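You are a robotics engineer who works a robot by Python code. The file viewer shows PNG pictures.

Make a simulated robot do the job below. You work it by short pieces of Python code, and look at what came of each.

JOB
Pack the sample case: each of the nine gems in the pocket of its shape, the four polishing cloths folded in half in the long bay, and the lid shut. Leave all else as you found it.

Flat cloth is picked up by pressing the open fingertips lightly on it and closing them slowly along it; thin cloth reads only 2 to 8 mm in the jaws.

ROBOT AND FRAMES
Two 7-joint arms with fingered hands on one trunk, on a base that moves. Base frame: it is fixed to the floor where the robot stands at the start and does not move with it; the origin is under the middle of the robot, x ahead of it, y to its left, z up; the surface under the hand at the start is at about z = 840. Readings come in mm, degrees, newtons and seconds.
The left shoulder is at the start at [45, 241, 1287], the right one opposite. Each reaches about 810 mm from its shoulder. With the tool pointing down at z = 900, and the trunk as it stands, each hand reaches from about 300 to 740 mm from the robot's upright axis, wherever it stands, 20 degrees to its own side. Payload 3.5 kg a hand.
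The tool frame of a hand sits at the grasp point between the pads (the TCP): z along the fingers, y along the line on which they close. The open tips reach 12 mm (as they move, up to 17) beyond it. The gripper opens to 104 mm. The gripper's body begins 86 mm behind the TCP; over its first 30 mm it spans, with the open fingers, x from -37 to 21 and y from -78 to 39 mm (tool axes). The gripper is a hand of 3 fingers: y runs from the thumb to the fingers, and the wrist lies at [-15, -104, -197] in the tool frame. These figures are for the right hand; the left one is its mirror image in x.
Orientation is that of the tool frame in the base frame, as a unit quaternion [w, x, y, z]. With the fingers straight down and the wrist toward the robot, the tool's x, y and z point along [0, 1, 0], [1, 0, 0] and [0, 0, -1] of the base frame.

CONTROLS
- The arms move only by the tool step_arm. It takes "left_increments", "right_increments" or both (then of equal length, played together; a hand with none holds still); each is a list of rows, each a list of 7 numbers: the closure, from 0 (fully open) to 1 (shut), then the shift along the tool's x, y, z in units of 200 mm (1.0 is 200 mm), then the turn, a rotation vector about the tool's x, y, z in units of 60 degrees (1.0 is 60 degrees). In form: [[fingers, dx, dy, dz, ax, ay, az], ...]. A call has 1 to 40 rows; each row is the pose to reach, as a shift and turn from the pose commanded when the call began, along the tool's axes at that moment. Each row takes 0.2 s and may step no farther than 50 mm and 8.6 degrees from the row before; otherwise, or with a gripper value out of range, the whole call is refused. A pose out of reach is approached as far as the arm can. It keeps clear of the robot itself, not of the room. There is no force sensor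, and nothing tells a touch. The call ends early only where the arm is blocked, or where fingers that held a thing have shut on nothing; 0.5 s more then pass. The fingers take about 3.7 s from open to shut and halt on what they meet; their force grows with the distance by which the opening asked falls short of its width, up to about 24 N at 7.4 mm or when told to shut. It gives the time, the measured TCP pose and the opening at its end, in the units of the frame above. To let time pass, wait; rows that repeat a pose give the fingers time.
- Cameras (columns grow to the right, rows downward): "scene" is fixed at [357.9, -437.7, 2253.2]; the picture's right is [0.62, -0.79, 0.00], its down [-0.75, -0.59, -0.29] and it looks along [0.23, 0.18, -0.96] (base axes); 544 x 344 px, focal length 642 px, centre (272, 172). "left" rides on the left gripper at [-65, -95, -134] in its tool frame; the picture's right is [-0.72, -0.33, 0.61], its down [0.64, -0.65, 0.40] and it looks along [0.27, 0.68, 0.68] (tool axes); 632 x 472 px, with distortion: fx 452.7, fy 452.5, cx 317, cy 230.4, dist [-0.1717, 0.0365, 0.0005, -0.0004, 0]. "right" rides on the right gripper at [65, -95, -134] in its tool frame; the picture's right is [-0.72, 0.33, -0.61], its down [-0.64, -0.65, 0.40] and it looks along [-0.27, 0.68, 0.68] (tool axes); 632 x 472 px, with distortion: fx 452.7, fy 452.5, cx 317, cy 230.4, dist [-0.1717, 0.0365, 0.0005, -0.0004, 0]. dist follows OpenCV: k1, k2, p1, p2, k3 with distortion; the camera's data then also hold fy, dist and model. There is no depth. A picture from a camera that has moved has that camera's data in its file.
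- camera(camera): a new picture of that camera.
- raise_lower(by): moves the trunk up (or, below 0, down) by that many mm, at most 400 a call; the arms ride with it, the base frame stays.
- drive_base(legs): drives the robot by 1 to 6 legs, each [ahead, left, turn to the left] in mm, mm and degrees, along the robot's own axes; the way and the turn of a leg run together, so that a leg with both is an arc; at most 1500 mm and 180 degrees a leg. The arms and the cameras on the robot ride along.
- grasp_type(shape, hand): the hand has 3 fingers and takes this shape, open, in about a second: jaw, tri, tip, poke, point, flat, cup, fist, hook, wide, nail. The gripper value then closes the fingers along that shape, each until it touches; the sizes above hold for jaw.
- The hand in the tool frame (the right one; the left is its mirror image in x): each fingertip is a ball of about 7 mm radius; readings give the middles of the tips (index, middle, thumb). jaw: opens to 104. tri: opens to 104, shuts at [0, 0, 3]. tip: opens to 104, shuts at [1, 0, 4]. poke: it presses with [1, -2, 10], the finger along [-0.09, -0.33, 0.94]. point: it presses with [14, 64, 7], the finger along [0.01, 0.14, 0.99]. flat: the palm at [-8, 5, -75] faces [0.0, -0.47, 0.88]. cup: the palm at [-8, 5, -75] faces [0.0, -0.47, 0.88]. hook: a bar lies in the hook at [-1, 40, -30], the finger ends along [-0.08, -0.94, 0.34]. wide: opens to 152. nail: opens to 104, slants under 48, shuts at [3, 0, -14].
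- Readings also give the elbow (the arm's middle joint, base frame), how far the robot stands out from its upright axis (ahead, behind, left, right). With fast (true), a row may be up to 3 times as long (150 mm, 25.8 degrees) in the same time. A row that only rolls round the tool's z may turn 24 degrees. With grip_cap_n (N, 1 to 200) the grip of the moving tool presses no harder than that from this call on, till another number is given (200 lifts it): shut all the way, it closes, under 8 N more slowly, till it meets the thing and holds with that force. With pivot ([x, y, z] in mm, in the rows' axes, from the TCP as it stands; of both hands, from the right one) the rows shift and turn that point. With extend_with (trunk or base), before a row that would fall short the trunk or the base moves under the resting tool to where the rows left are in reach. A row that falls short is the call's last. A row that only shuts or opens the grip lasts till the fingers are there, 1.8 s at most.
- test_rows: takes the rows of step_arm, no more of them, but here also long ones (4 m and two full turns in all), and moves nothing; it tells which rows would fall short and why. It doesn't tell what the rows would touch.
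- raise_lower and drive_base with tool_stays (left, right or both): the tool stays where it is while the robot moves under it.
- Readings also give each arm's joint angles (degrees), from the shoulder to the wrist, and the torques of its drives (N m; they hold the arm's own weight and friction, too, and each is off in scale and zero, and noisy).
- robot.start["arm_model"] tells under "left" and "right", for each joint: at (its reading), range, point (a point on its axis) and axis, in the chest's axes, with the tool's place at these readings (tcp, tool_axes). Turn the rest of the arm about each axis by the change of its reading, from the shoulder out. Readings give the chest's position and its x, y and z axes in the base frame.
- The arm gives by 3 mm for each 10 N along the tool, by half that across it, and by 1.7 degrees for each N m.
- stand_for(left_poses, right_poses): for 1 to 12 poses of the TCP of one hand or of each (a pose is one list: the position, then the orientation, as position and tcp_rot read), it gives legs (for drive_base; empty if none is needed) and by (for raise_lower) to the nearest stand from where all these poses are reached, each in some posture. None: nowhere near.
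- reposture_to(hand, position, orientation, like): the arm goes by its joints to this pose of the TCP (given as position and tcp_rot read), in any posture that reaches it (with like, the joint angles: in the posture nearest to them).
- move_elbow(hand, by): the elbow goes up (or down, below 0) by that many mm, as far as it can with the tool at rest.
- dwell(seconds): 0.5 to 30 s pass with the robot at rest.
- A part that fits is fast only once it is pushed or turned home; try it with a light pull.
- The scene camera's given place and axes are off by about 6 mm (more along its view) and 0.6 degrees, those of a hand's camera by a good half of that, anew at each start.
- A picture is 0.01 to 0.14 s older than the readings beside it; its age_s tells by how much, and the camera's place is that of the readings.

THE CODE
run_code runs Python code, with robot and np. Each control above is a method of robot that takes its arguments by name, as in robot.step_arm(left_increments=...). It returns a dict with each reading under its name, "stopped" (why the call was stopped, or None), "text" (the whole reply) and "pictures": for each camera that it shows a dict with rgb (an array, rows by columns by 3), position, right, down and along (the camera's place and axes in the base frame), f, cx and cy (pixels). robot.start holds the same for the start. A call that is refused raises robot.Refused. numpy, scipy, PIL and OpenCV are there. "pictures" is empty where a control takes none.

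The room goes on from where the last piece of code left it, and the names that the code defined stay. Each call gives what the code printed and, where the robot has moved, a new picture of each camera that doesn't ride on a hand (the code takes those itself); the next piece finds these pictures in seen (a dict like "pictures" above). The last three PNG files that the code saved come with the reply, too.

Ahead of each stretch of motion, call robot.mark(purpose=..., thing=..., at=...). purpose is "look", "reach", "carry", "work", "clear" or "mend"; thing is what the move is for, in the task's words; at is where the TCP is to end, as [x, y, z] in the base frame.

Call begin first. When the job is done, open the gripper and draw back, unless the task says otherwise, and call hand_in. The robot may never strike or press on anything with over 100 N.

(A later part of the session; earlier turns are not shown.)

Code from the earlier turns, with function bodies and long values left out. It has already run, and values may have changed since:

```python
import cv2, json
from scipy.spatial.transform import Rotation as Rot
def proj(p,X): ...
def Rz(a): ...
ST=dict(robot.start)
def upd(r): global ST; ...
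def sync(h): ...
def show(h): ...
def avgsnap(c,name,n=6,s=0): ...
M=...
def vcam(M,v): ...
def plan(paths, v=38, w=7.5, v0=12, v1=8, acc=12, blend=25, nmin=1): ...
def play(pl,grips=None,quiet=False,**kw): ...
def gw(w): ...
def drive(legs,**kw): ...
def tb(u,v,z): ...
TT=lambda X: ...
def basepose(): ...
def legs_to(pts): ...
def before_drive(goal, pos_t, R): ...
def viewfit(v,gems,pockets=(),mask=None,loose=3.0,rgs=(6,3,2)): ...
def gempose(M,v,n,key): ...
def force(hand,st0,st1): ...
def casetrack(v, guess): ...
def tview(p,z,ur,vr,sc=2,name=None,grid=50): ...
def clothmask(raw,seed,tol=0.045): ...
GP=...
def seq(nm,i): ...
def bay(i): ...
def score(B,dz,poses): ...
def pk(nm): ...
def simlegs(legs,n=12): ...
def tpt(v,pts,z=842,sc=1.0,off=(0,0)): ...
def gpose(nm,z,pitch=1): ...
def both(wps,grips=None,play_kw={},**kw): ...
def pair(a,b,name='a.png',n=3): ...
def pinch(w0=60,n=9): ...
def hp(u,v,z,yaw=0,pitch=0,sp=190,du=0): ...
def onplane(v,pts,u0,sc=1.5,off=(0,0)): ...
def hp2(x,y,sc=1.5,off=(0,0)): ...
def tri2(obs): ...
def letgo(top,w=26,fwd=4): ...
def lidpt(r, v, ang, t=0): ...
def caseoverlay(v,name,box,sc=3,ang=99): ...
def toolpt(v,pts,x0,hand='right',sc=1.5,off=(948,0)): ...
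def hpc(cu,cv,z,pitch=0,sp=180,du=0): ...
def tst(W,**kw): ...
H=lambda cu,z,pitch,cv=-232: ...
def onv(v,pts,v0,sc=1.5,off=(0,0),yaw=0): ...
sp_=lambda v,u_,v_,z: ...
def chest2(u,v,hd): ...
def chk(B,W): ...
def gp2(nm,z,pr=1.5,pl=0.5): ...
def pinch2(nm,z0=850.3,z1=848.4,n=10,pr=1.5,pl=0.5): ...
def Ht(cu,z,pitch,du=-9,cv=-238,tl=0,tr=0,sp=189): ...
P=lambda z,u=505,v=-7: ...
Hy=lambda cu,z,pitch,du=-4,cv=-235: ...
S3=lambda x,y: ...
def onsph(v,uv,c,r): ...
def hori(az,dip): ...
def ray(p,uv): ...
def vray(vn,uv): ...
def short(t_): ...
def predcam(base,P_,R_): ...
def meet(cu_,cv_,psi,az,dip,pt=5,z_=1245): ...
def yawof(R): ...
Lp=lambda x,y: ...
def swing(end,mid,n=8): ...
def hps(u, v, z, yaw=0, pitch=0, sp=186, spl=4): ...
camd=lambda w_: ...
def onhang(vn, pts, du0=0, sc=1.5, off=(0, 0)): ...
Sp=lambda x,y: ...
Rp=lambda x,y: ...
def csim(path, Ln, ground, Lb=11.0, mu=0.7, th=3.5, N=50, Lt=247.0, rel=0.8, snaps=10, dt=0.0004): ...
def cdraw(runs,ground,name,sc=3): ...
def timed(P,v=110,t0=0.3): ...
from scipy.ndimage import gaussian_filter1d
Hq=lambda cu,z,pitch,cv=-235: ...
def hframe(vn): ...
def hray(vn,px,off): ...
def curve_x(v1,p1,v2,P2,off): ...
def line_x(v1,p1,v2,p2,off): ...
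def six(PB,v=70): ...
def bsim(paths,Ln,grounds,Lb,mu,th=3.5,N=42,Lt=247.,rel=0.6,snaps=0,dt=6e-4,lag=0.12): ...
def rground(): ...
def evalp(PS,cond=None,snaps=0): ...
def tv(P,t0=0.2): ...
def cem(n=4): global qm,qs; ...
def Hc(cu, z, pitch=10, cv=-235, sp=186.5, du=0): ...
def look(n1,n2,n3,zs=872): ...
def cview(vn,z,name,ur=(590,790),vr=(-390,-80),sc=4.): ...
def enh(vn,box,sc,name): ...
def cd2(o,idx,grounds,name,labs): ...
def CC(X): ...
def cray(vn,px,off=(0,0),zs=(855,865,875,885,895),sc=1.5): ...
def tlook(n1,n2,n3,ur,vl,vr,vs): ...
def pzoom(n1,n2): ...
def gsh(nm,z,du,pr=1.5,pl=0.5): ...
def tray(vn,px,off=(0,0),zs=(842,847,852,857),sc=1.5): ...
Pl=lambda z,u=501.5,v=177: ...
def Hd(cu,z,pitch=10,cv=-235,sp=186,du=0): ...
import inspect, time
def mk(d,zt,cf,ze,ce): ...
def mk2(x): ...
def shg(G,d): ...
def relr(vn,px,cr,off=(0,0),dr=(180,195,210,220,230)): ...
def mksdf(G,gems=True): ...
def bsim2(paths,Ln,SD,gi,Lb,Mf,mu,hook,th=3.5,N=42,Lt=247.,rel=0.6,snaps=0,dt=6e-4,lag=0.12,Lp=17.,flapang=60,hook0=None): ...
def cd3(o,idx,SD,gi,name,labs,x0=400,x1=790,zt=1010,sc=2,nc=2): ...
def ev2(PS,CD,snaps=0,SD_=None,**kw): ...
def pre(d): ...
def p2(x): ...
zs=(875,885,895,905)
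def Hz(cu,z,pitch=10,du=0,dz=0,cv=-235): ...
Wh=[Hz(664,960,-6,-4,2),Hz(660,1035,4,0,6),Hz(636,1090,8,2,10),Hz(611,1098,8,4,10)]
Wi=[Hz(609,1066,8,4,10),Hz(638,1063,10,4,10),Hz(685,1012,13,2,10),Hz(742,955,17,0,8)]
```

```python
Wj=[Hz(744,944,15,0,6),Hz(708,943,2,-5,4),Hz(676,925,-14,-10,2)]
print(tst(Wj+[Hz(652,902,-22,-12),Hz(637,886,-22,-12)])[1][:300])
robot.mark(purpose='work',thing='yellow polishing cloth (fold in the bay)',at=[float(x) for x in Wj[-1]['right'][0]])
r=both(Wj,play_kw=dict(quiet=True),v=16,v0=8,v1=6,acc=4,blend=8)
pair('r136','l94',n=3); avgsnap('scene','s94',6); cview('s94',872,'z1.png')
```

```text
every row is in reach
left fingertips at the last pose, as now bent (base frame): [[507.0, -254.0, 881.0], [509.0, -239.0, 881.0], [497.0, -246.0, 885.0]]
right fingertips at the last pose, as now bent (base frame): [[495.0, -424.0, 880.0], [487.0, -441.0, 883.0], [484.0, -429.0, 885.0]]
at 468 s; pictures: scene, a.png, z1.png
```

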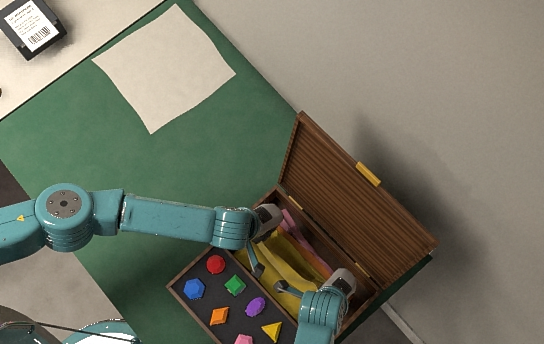

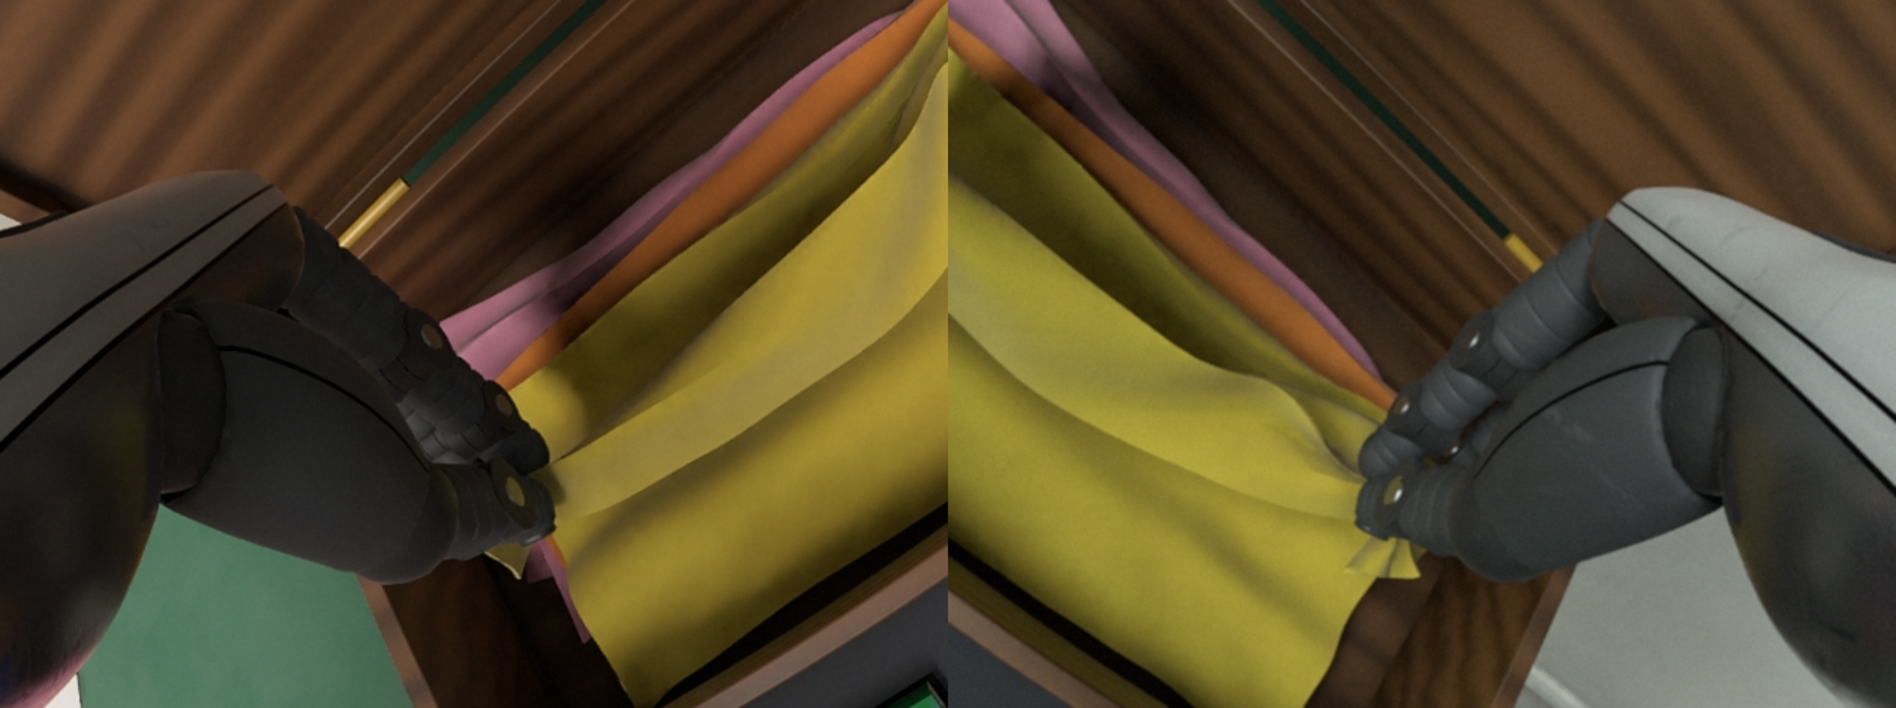

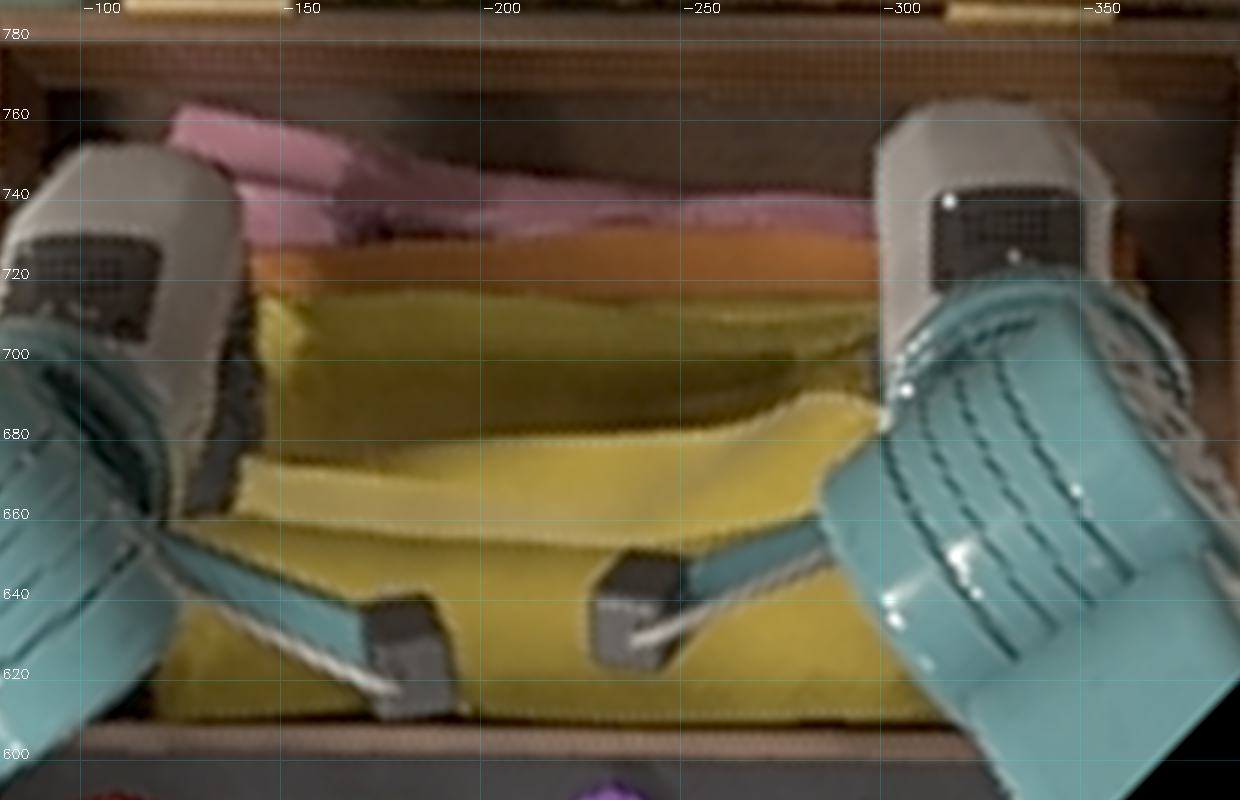

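```python
Wk=[Hz(661,912,-23,-11,2),Hz(648,899,-24,-11,2),Hz(641,889,-24,-10,3)]
print(tst(Wk)[1][:300])
robot.mark(purpose='work',thing='yellow polishing cloth (fold in the bay)',at=[float(x) for x in Wk[-1]['right'][0]])
r=both(Wk,play_kw=dict(quiet=True),v=12,v0=8,v1=5,acc=4,blend=6)
pair('r137','l95',n=3); avgsnap('scene','s95',6); cview('s95',876,'z1.png')
```

```text
every row is in reach
left fingertips at the last pose, as now bent (base frame): [[512.0, -254.0, 885.0], [514.0, -239.0, 885.0], [502.0, -247.0, 890.0]]
right fingertips at the last pose, as now bent (base frame): [[497.0, -425.0, 882.0], [490.0, -442.0, 885.0], [487.0, -429.0, 887.0]]
at 470 s; pictures: scene, a.png, z1.png
```

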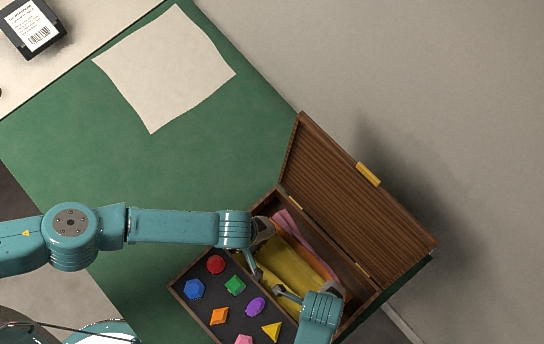

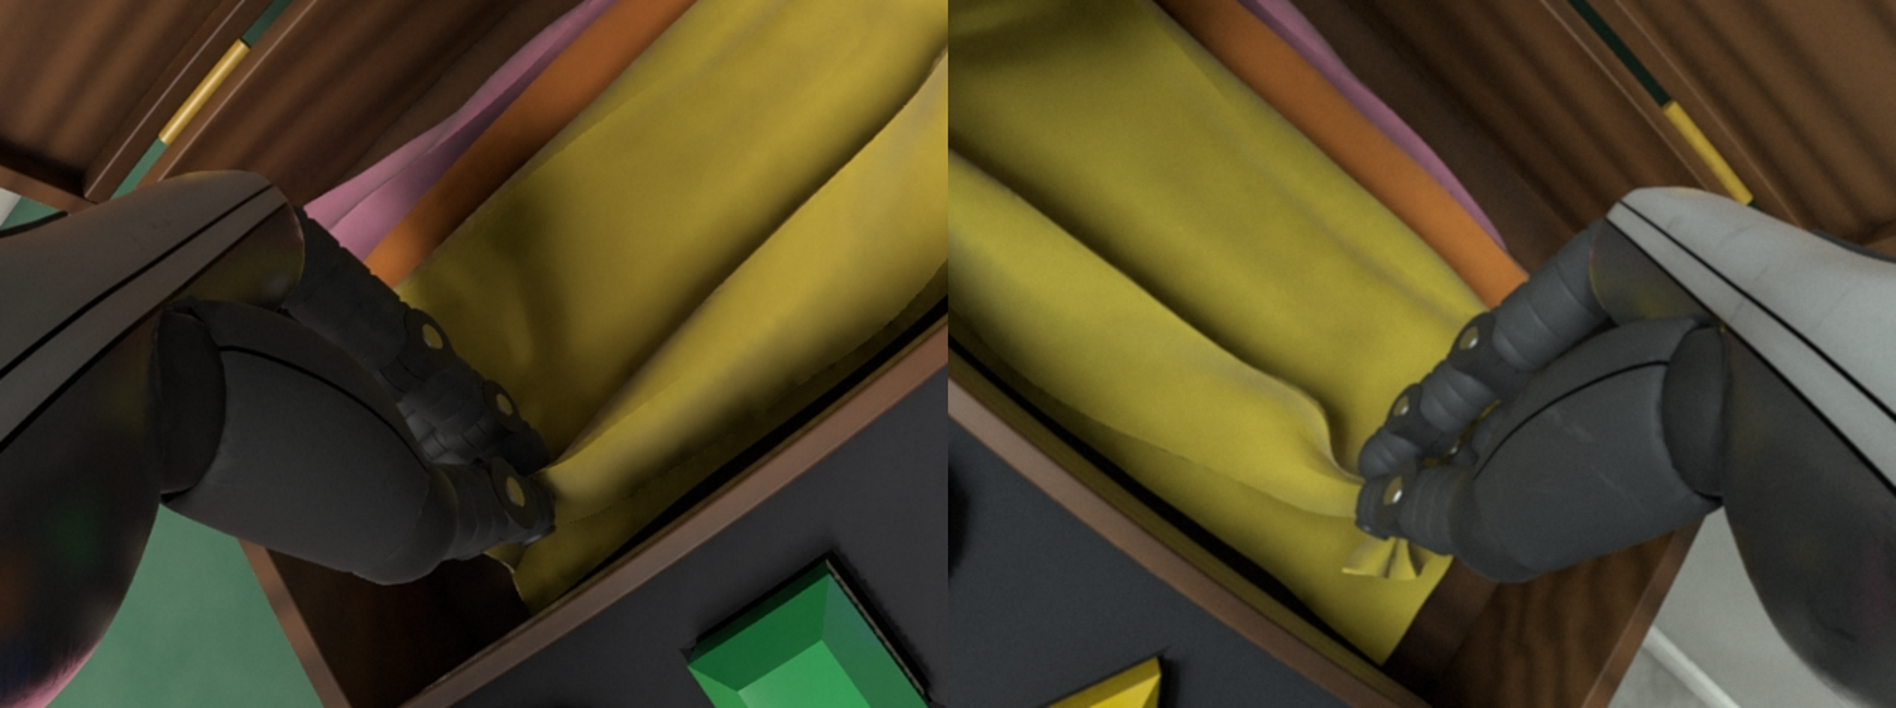

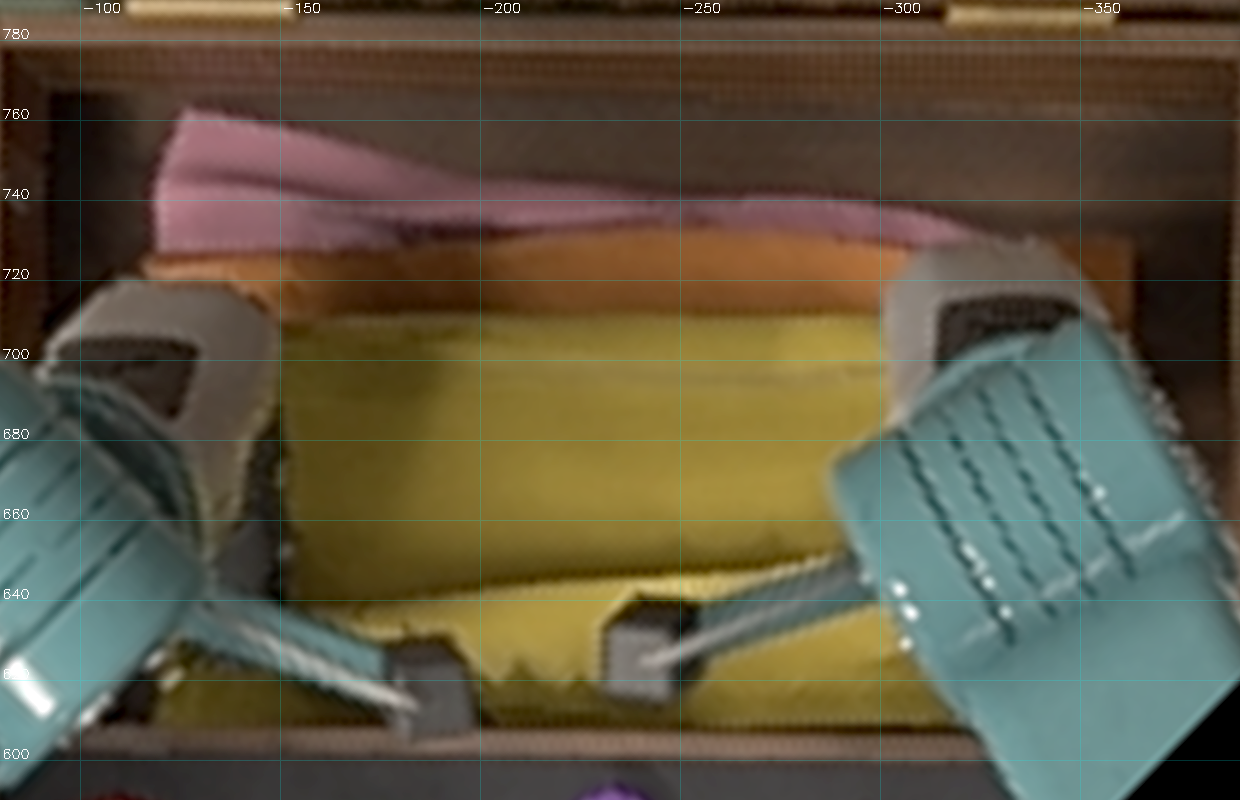

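```python
robot.mark(purpose='clear',thing='yellow polishing cloth',at=[float(x) for x in Hz(645,935,-20,-4)['right'][0]])
G=[Hz(638,888,-24,-7,4),Hz(636,888,-24,-4,5)]
play({hd:[g[hd] for g in G] for hd in('right','left')},quiet=True)
G=[Hz(636,888,-24,-4,5),Hz(635,889,-24,-4,5),Hz(634,890,-24,-4,5),Hz(634,891,-24,-4,5),Hz(634,893,-24,-4,5),Hz(635,898,-24,-4,5),Hz(637,908,-23,-4,4),Hz(640,922,-22,-4,2),Hz(643,935,-20,-4)]
play({hd:[g[hd] for g in G] for hd in('right','left')},{'right':gw(22),'left':gw(22)},quiet=True)
for hd in('right','left'): print(hd,ST[hd+'_gripper_width'],ST[hd+'_fingertips'])
pair('r138','l96',n=3); avgsnap('scene','s96',6); cview('s96',876,'z1.png')
```

```text
right 21.1 [[6.1, 18.1, 4.2], [-11.6, 18.0, 3.9], [-0.4, -18.1, 3.2]]
left 21.8 [[-6.1, 18.0, 4.6], [11.4, 17.5, 4.1], [0.1, -18.9, 3.3]]
at 474 s; pictures: scene, a.png, z1.png
```

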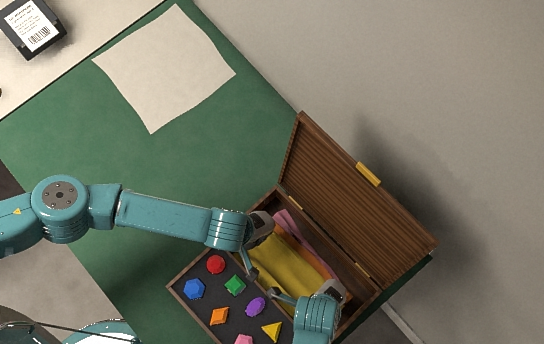

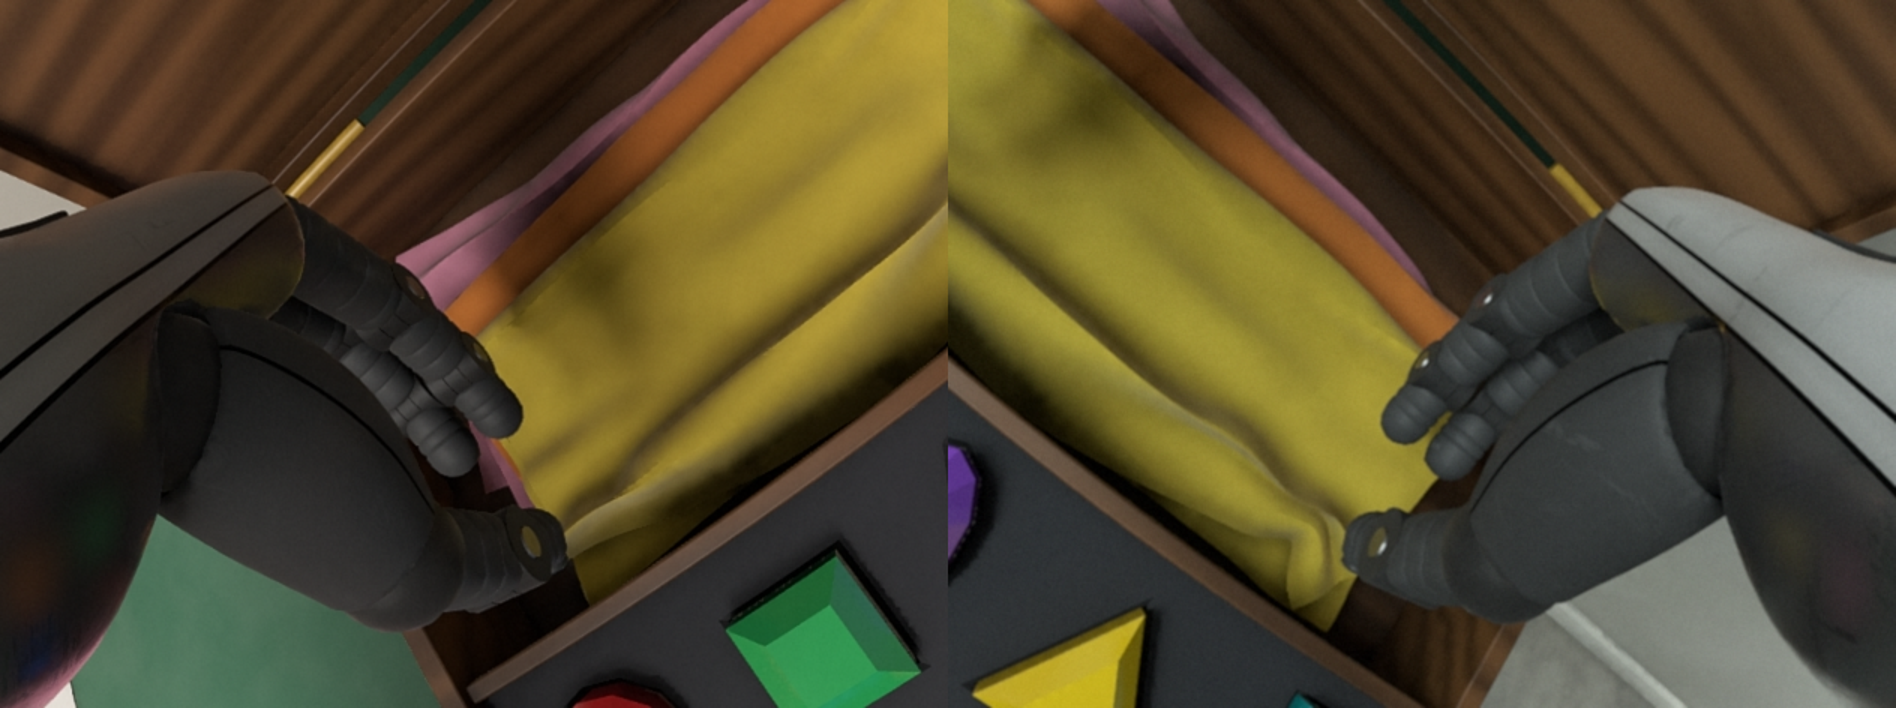

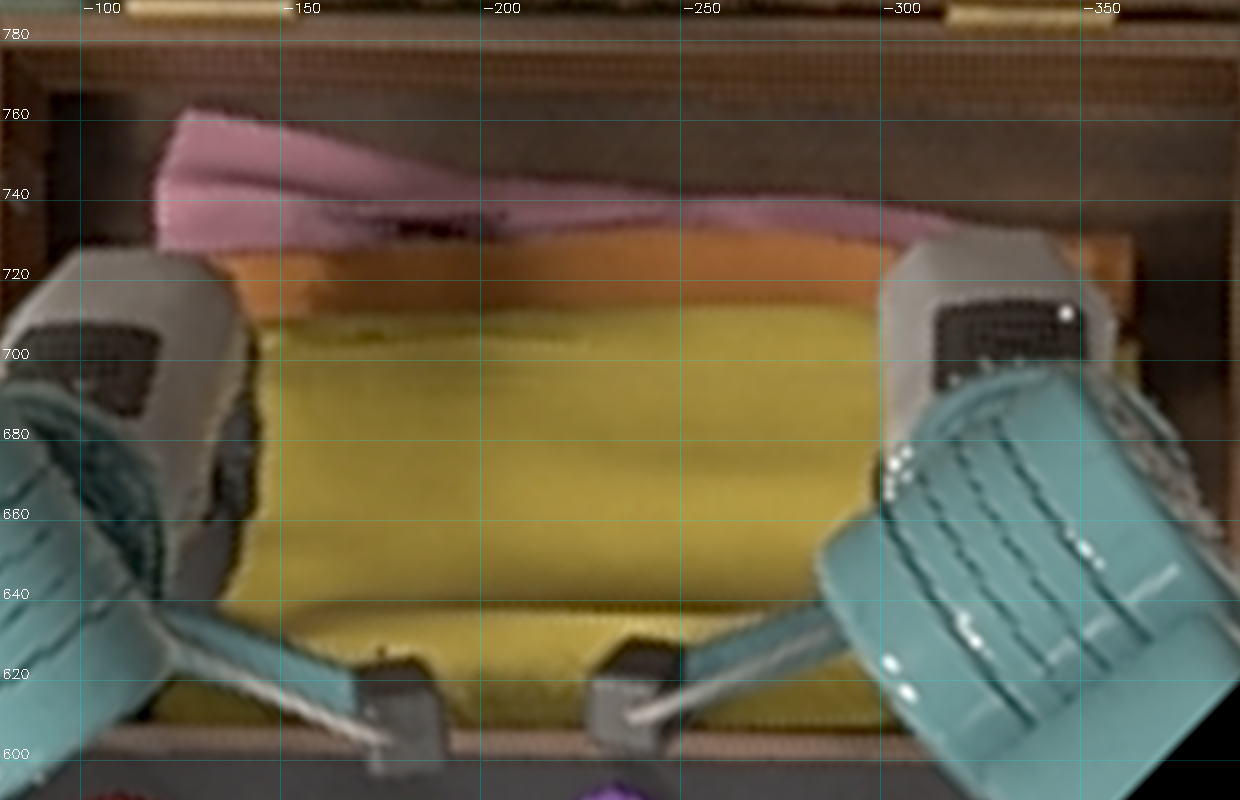

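```python
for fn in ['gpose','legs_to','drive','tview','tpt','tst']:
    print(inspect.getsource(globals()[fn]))
tview(vcam(M,'s96'),842,(530,850),(200,500),3,'z1.png')
GP['w']=((695.5,259.5),(703.5,445.5))
g=gp2('w',849)
def pz(P): 
    q=Rot.from_matrix(P[1]).as_quat(); return [float(x) for x in P[0]]+[float(q[3]),float(q[0]),float(q[1]),float(q[2])]
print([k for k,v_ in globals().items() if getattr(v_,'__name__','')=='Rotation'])
```

```text
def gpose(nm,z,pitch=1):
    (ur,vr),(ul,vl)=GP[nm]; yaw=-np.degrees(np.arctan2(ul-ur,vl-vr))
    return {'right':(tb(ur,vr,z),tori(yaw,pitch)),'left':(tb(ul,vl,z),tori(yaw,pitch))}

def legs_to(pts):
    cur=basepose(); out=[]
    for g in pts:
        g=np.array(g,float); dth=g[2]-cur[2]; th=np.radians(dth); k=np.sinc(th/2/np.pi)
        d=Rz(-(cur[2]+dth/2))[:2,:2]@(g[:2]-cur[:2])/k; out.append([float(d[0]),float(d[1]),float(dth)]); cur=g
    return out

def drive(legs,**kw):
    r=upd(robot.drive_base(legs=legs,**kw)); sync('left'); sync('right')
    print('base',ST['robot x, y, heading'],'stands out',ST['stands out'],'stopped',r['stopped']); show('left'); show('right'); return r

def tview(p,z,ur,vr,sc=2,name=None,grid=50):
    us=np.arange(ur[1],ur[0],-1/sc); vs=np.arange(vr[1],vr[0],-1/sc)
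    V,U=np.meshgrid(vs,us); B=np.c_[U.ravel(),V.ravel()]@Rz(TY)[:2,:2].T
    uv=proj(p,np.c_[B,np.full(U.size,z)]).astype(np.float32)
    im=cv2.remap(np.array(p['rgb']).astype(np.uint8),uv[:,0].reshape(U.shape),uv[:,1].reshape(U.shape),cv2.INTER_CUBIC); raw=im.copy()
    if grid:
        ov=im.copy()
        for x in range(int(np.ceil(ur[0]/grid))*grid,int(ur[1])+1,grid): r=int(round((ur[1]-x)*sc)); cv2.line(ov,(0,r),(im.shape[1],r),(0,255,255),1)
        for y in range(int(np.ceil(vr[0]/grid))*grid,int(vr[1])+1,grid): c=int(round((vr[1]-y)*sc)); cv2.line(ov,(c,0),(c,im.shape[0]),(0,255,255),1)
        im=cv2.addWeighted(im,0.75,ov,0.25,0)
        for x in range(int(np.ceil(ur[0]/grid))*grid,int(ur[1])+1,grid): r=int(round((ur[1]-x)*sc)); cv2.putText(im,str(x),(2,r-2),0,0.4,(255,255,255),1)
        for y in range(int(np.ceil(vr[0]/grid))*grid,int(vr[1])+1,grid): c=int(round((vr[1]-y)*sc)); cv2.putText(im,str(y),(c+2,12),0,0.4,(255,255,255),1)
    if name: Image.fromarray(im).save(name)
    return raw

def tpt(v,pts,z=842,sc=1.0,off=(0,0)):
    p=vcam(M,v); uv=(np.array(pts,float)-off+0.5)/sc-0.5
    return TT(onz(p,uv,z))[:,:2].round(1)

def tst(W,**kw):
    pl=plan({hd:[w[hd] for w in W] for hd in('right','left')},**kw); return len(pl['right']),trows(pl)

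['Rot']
at 474 s; pictures: z1.png
```

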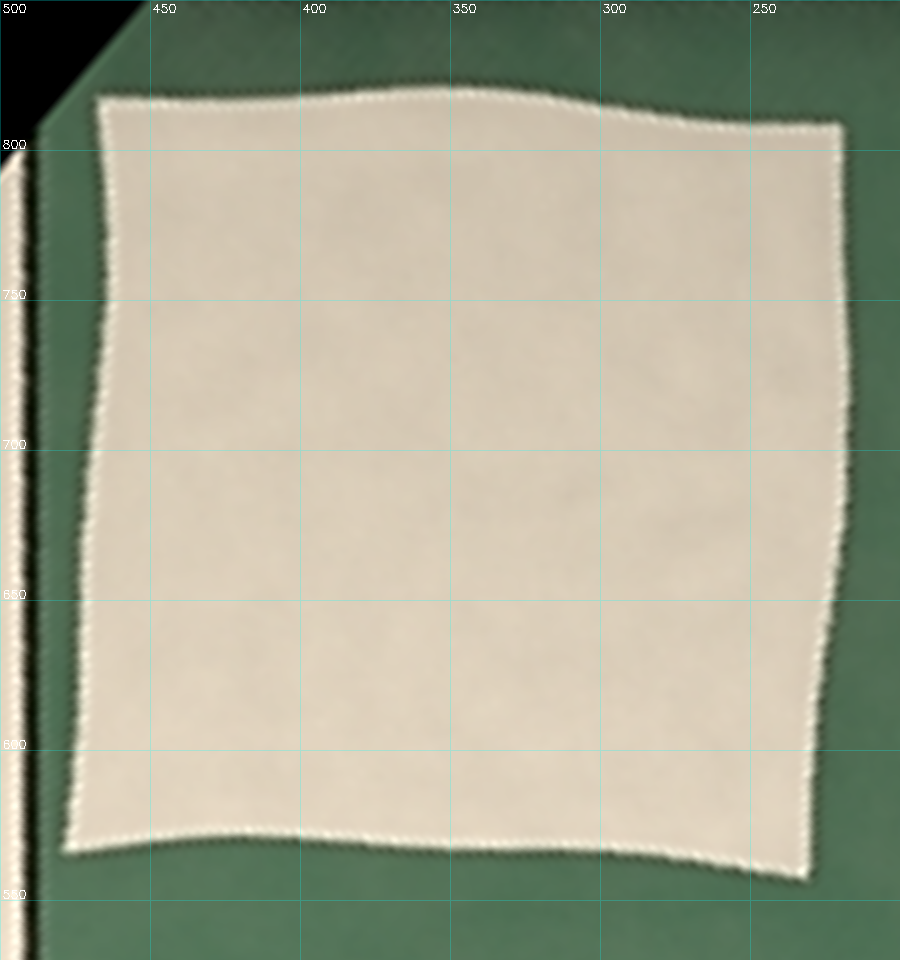

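```python
GP['w']=((693.5,250.0),(703.0,437.0))
g=gp2('w',848); g2=gp2('w',990)
r=robot.stand_for(left_poses=[pz(g['left']),pz(g2['left'])],right_poses=[pz(g['right']),pz(g2['right'])]); print(r['text'][:600]); print(basepose())
print({k:ST[k] for k in ST if 'chest' in k or 'stands' in k})
# the same poses as seen from a stand at (u,v,heading), tested from here
def from_stand(w,st):
    b=basepose(); out={}
    for hd,(p_,R_) in w.items():
        q=TT(p_)[0]; d=Rz(b[2]-st[2]); q2=d@np.r_[q[:2]-np.array(st[:2]),q[2]]+np.r_[b[:2],0]; out[hd]=(tb(*q2),d@R_)
    return out
for st in [(6,210,0),(6,215,6),(6,215,12)]:
    print(st,tst([Hz(640,1000,0),from_stand(gp2('w',990),st),from_stand(gp2('w',848),st)])[1][:700].split('fingertips')[0].replace('\n',' | '))
```

```text
legs: [[150.0, 300.0, 0.0], [0.0, 0.0, 15.0]]
by: -100.0
[   5.39 -100.71   -0.17]
{'stands out': [640.0, 240.0, 300.0, 450.0], 'chest position': [11.0, -103.7, 1289.6], 'chest axes': [[0.9768, -0.2023, -0.0702], [0.2028, 0.9792, -0.0001], [0.0688, -0.0142, 0.9975]]}
(6, 210, 0) left hand would fall short: row 15, 16, 17 (row 15: the arm is stretched; short by 10.0 mm and 0.0 degrees; the last pose is in reach with the trunk moved by -100.0 mm; with extend_with the robot looks for a place from which the rows are in reach) | right hand would fall short: row 12, 13, 14, 15, 16, 17 (row 12: the arm is stretched; short by 27.0 mm and 1.0 degrees; the last pose is in reach with the trunk moved by -250.0 mm; with extend_with the robot looks for a place from which the rows are in reach) | left 
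(6, 215, 6) left hand would fall short: row 11, 12, 13, 14, 15 (row 11: the arm is stretched; short by 18.0 mm and 0.0 degrees; the last pose is in reach with the trunk moved by -150.0 mm; with extend_with the robot looks for a place from which the rows are in reach) | right hand would fall short: row 11, 12, 13, 14, 15 (row 11: the arm is stretched; short by 6.0 mm and 0.0 degrees; the last pose is in reach with the trunk moved by -150.0 mm; with extend_with the robot looks for a place from which the rows are in reach) | left 
(6, 215, 12) left hand would fall short: row 9, 10, 11, 12, 13, 14 (row 9: the arm is stretched; short by 27.0 mm and 3.0 degrees; the last pose is in reach with the trunk moved by -200.0 mm; with extend_with the robot looks for a place from which the rows are in reach) | right hand would fall short: row 13, 14 (row 13: the arm is stretched; short by 20.0 mm and 0.0 degrees; the last pose is in reach with the trunk moved by -150.0 mm; with extend_with the robot looks for a place from which the rows are in reach) | left
at 474 s; pictures: scene
```

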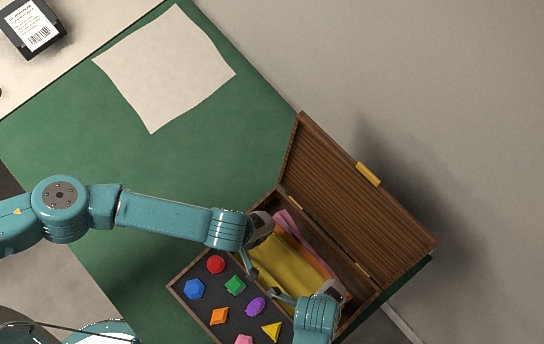

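```python
st=(6,215,6)
w=gsh('w',1095,-70); w=from_stand(w,st); print({hd:TT(w[hd][0]).round() for hd in w})
Wl=[Hz(645,990,-10,0),w]
print(tst(Wl)[1][:200]); print(tpt('s96',[(30,25),(65,33),(28,60),(0,90)],z=860))
robot.mark(purpose='reach',thing='white polishing cloth',at=[float(x) for x in gp2('w',850)['right'][0]])
pl=plan({hd:[w_[hd] for w_ in Wl] for hd in('right','left')},v=36,v0=14,v1=10,blend=40); n=len(pl['right'])
gg=np.r_[gw(22),np.full(n-1,gw(44))]
play(pl,{'right':gg,'left':gg},quiet=True)
drive(legs_to([st])); print(basepose(),TT(np.array(ST['left_elbow'])) if 'left_elbow' in ST else [k for k in ST if 'elbow' in k])
avgsnap('scene','s97',6); cview('s97',876,'z1.png')
```

```text
{'right': array([[ 623., -132., 1095.]]), 'left': array([[ 653.,   53., 1095.]])}
every row is in reach
left fingertips at the last pose, as now bent (base frame): [[664.0, -93.0, 1092.0], [670.0, -77.0, 1093.0], [632.0, -74.0, 1093.0]]
right fingertips at the last pose, as now ben
[[506.6 639.2]
 [558.6 565.6]
 [449.4 564.2]
 [354.9 542.5]]
base [49.6, 210.0, -5.2] stands out [710.0, 240.0, 430.0, 330.0] stopped None
left t=478.9 pos [ 706.6  301.3 1096.4] yaw -14.4 z-axis [   1.5   -0.3 -100. ] w 41.6 q [ 87.  28. -77.  73.  59. -67.  38.] stopped: None
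right t=478.9 pos [ 659.7  120.1 1096. ] yaw -14.3 z-axis [   2.4   -0.4 -100. ] w 41.6 q [ 91.   9. -84.  71.  49. -81.  72.] stopped: None
[  5.87 215.7    6.53] [[ 288.18  604.21 1261.  ]]
at 479 s; pictures: scene, z1.png
```

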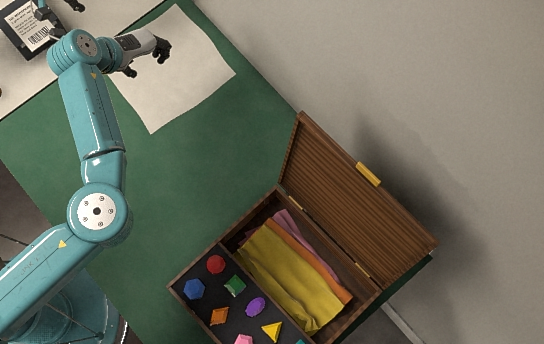

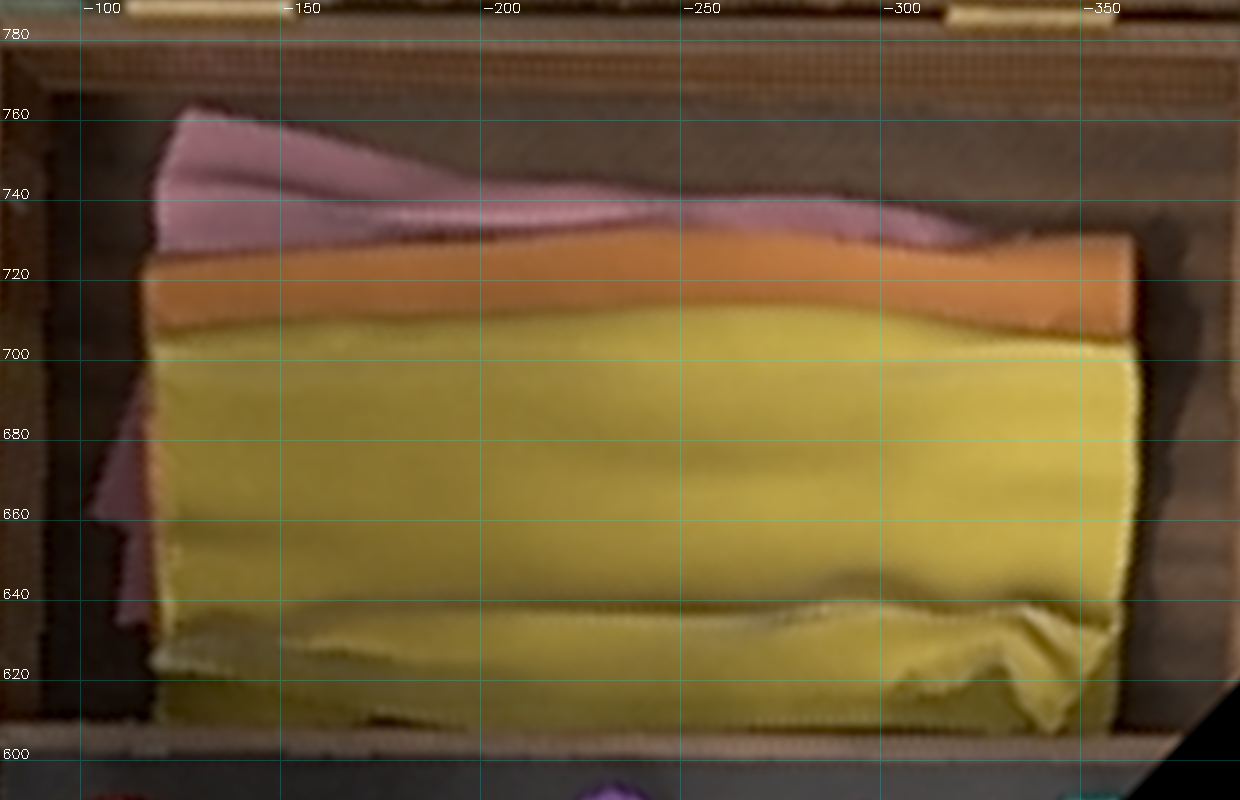

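```python
robot.mark(purpose='reach',thing='white polishing cloth',at=[float(x) for x in gp2('w',850)['right'][0]])
r=upd(robot.raise_lower(by=-150)); print(r['stopped']); sync('left'); sync('right'); show('left'); show('right'); print(ST['chest position'],TT(np.array(ST['left_elbow'])),TT(np.array(ST['right_elbow'])))
print(tst([gp2('w',900),gp2('w',847)])[1][:500])
tlook('r139','l97','s98',(620,830),(370,490),(200,320),(200,500))
```

```text
None
left t=481.4 pos [706.1 300.7 948.6] yaw -14.4 z-axis [   1.7    0.1 -100. ] w 41.6 q [ 74.  25. -47.  88.  39. -86.  32.] stopped: None
right t=481.4 pos [658.9 120.2 947.3] yaw -14.3 z-axis [   2.2   -0.3 -100. ] w 41.6 q [  75.    5.  -52.   84.   20. -102.   58.] stopped: None
[115.3, 202.7, 1140.6] [[ 312.53  600.07 1028.  ]] [[ 398.21   15.28 1022.  ]]
every row is in reach
left fingertips at the last pose, as now bent (base frame): [[804.0, 271.0, 841.0], [808.0, 288.0, 841.0], [748.0, 292.0, 841.0]]
right fingertips at the last pose, as now bent (base frame): [[760.0, 101.0, 843.0], [756.0, 85.0, 843.0], [701.0, 110.0, 842.0]]
at 481 s; pictures: scene, a.png, z1.png, z2.png
```

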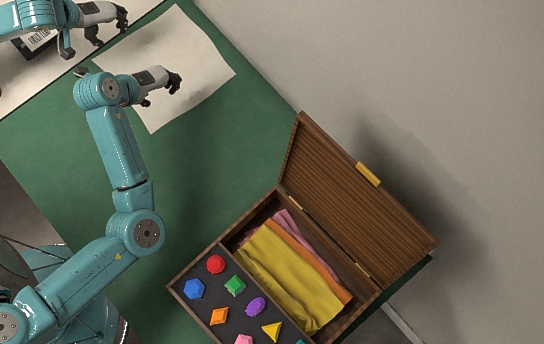

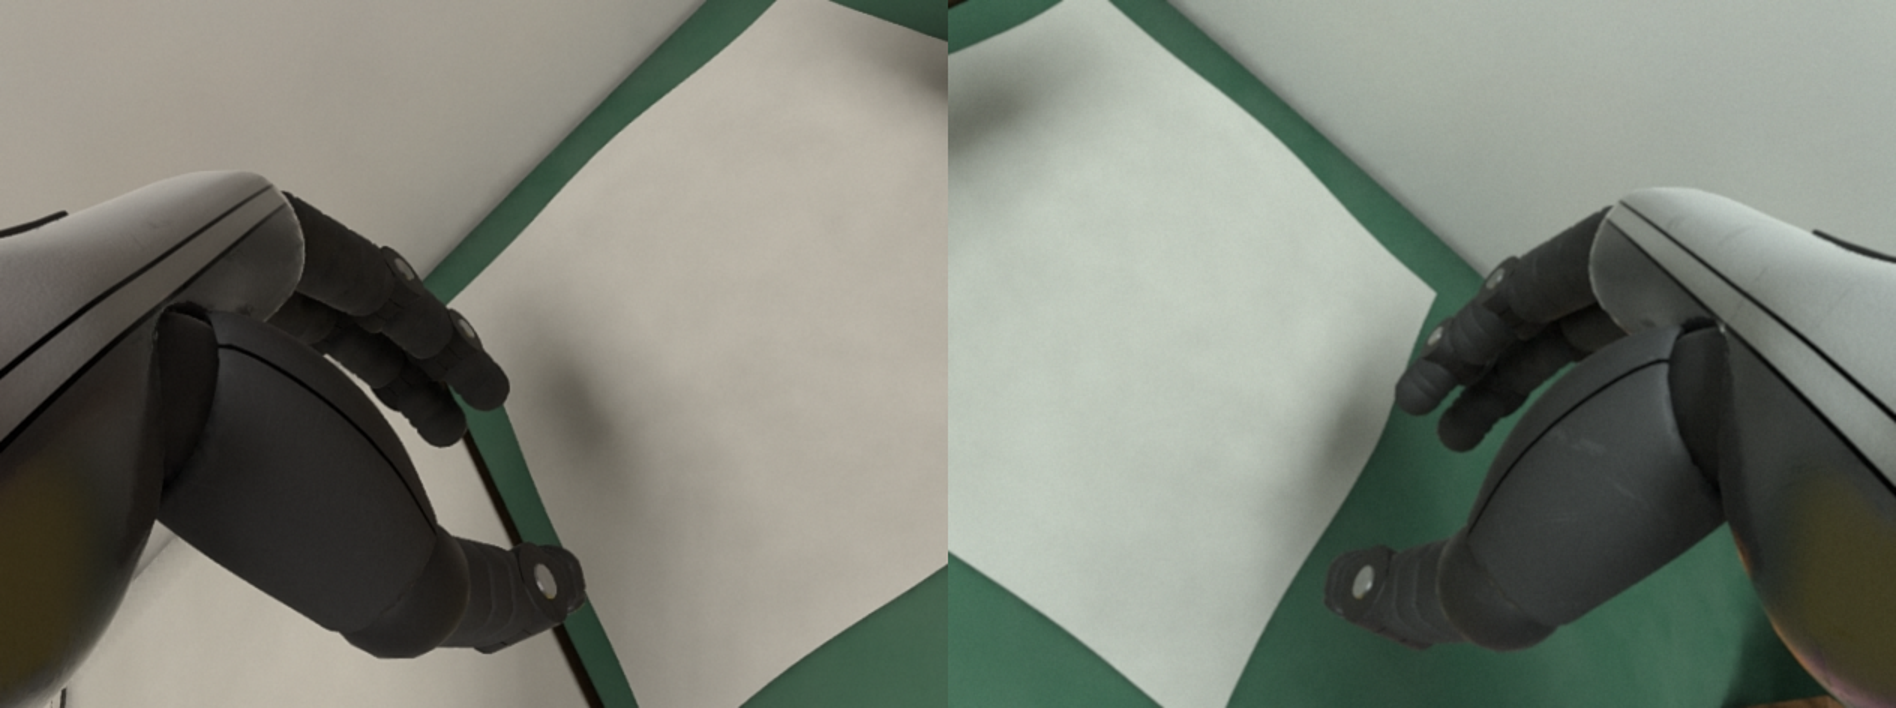

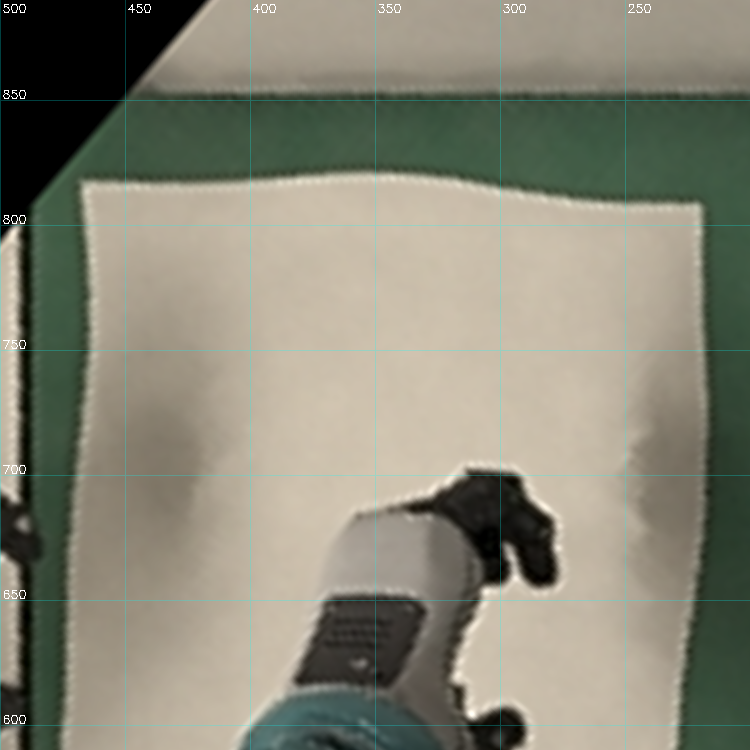

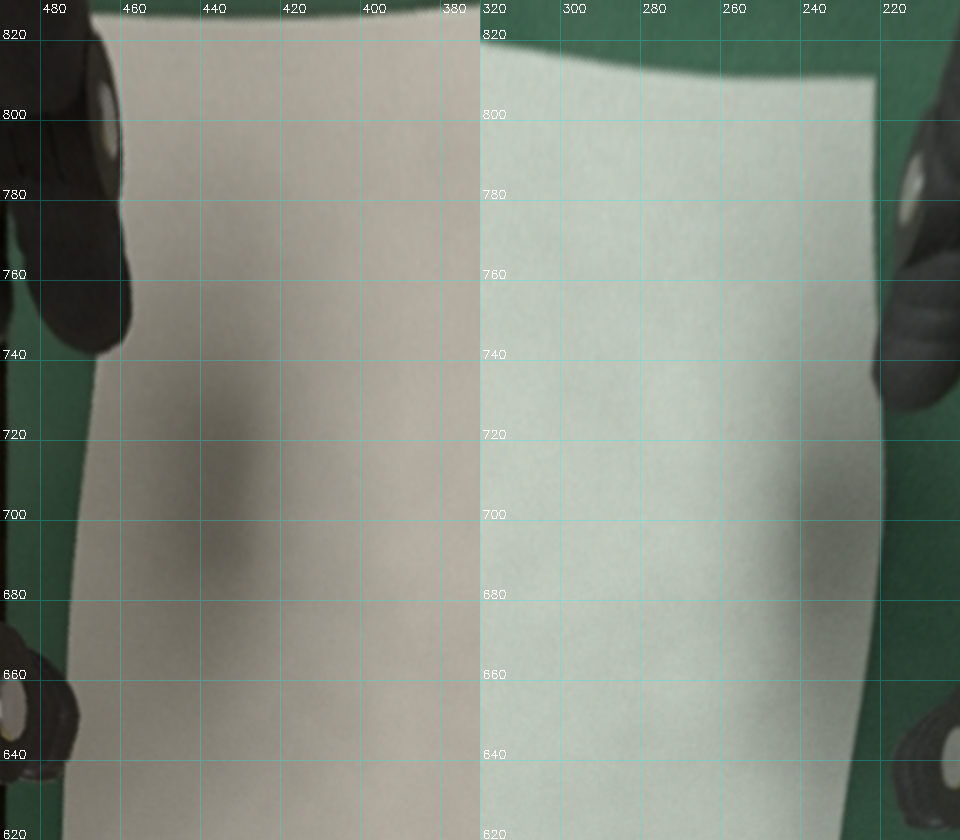

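```python
def edges(vn,vs,z=843):
    p_=vcam(M,vn); im=np.array(p_['rgb']).astype(np.float32); im=im[:,:,0]
    out=[]
    for v_ in vs:
        o=[]
        for ua,ub in((535,600),(790,845)):
            us=np.arange(ua,ub,0.25); uv=proj(p_,np.array([tb(u_,v_,z) for u_ in us])).astype(np.float32)
            if uv.min()<2 or uv[:,0].max()>im.shape[1]-2 or uv[:,1].max()>im.shape[0]-2: 
                ok=(uv[:,0]>2)&(uv[:,1]>2)&(uv[:,0]<im.shape[1]-2)&(uv[:,1]<im.shape[0]-2); us=us[ok]; uv=uv[ok]
            if len(us)<30: o.append(None); continue
            g_=cv2.remap(im,uv[None,:,0],uv[None,:,1],cv2.INTER_LINEAR)[0]; d=np.abs(gaussian_filter1d(g_,4,order=1)); o.append(float(us[d.argmax()]) if d.max()>1.5 else None)
        out.append((v_,*o))
    return out
print(edges('l97',(437,420,400,380,343,300))); print(edges('r139',(250,270,300,343,380,400))); print(edges('s96',(250,270,300,343,380,400,420,437)))
for hd in('right','left'): print(hd,ST[hd+'_gripper_width'],ST[hd+'_fingertips'],TT(np.array(ST[hd+'_position'])))
```

```text
[(437, 572.25, 824.25), (420, 572.75, 824.25), (400, 572.0, 825.0), (380, 570.25, 826.75), (343, None, 828.0), (300, None, 823.0)]
[(250, None, 809.25), (270, 565.75, 810.5), (300, 569.25, 815.0), (343, None, 820.75), (380, None, 819.75), (400, None, 818.0)]
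[(250, 560.0, 808.5), (270, 563.5, 810.0), (300, 566.75, 814.75), (343, 567.0, 820.75), (380, 569.5, 819.25), (400, 571.0, 818.0), (420, 571.5, 816.75), (437, 571.0, 816.75)]
right 41.6 [[6.0, 28.7, 3.1], [-11.2, 29.2, 4.0], [0.3, -30.0, 2.8]] [[620.7  251.64 947.3 ]]
left 41.6 [[-5.8, 29.6, 4.2], [11.5, 29.0, 4.1], [-0.3, -29.9, 3.2]] [[630.22 437.97 948.6 ]]
at 481 s; pictures: none, as the robot has not moved
```

```python
GP['w']=((694.5,251.0),(704.0,437.0))
robot.mark(purpose='reach',thing='white polishing cloth',at=[float(x) for x in gp2('w',850.3)['right'][0]])
pl=plan({hd:[w_[hd] for w_ in [gp2('w',885),gp2('w',850.6)]] for hd in('right','left')},v=26,v0=12,v1=3,acc=6,blend=20)
play(pl,{'right':gw(45),'left':gw(45)},quiet=True)
for hd in('right','left'): print(hd,ST[hd+'_gripper_width'],ST[hd+'_fingertips'],TT(np.array(ST[hd+'_position']))); show(hd)
pair('r140','l98',n=2)
```

```text
right 44.2 [[6.0, 28.7, 3.1], [-11.0, 29.9, 4.4], [-0.8, -29.6, 2.6]] [[695.24 250.78 852.8 ]]
right t=483.6 pos [731.7 104.2 852.8] yaw -14.5 z-axis [   2.8   -0.6 -100. ] w 44.2 q [ 74.  -1. -54.  56.  16. -77.  53.] stopped: None
left 44.2 [[-5.8, 29.6, 4.2], [11.5, 29.0, 4.1], [0.2, -31.8, 2.9]] [[704.48 436.95 852.8 ]]
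left t=483.6 pos [778.6 284.6 852.8] yaw -14.4 z-axis [   1.1   -0.4 -100. ] w 44.2 q [ 74.  13. -49.  55.  36. -64.  21.] stopped: None
at 484 s; pictures: scene, a.png
```

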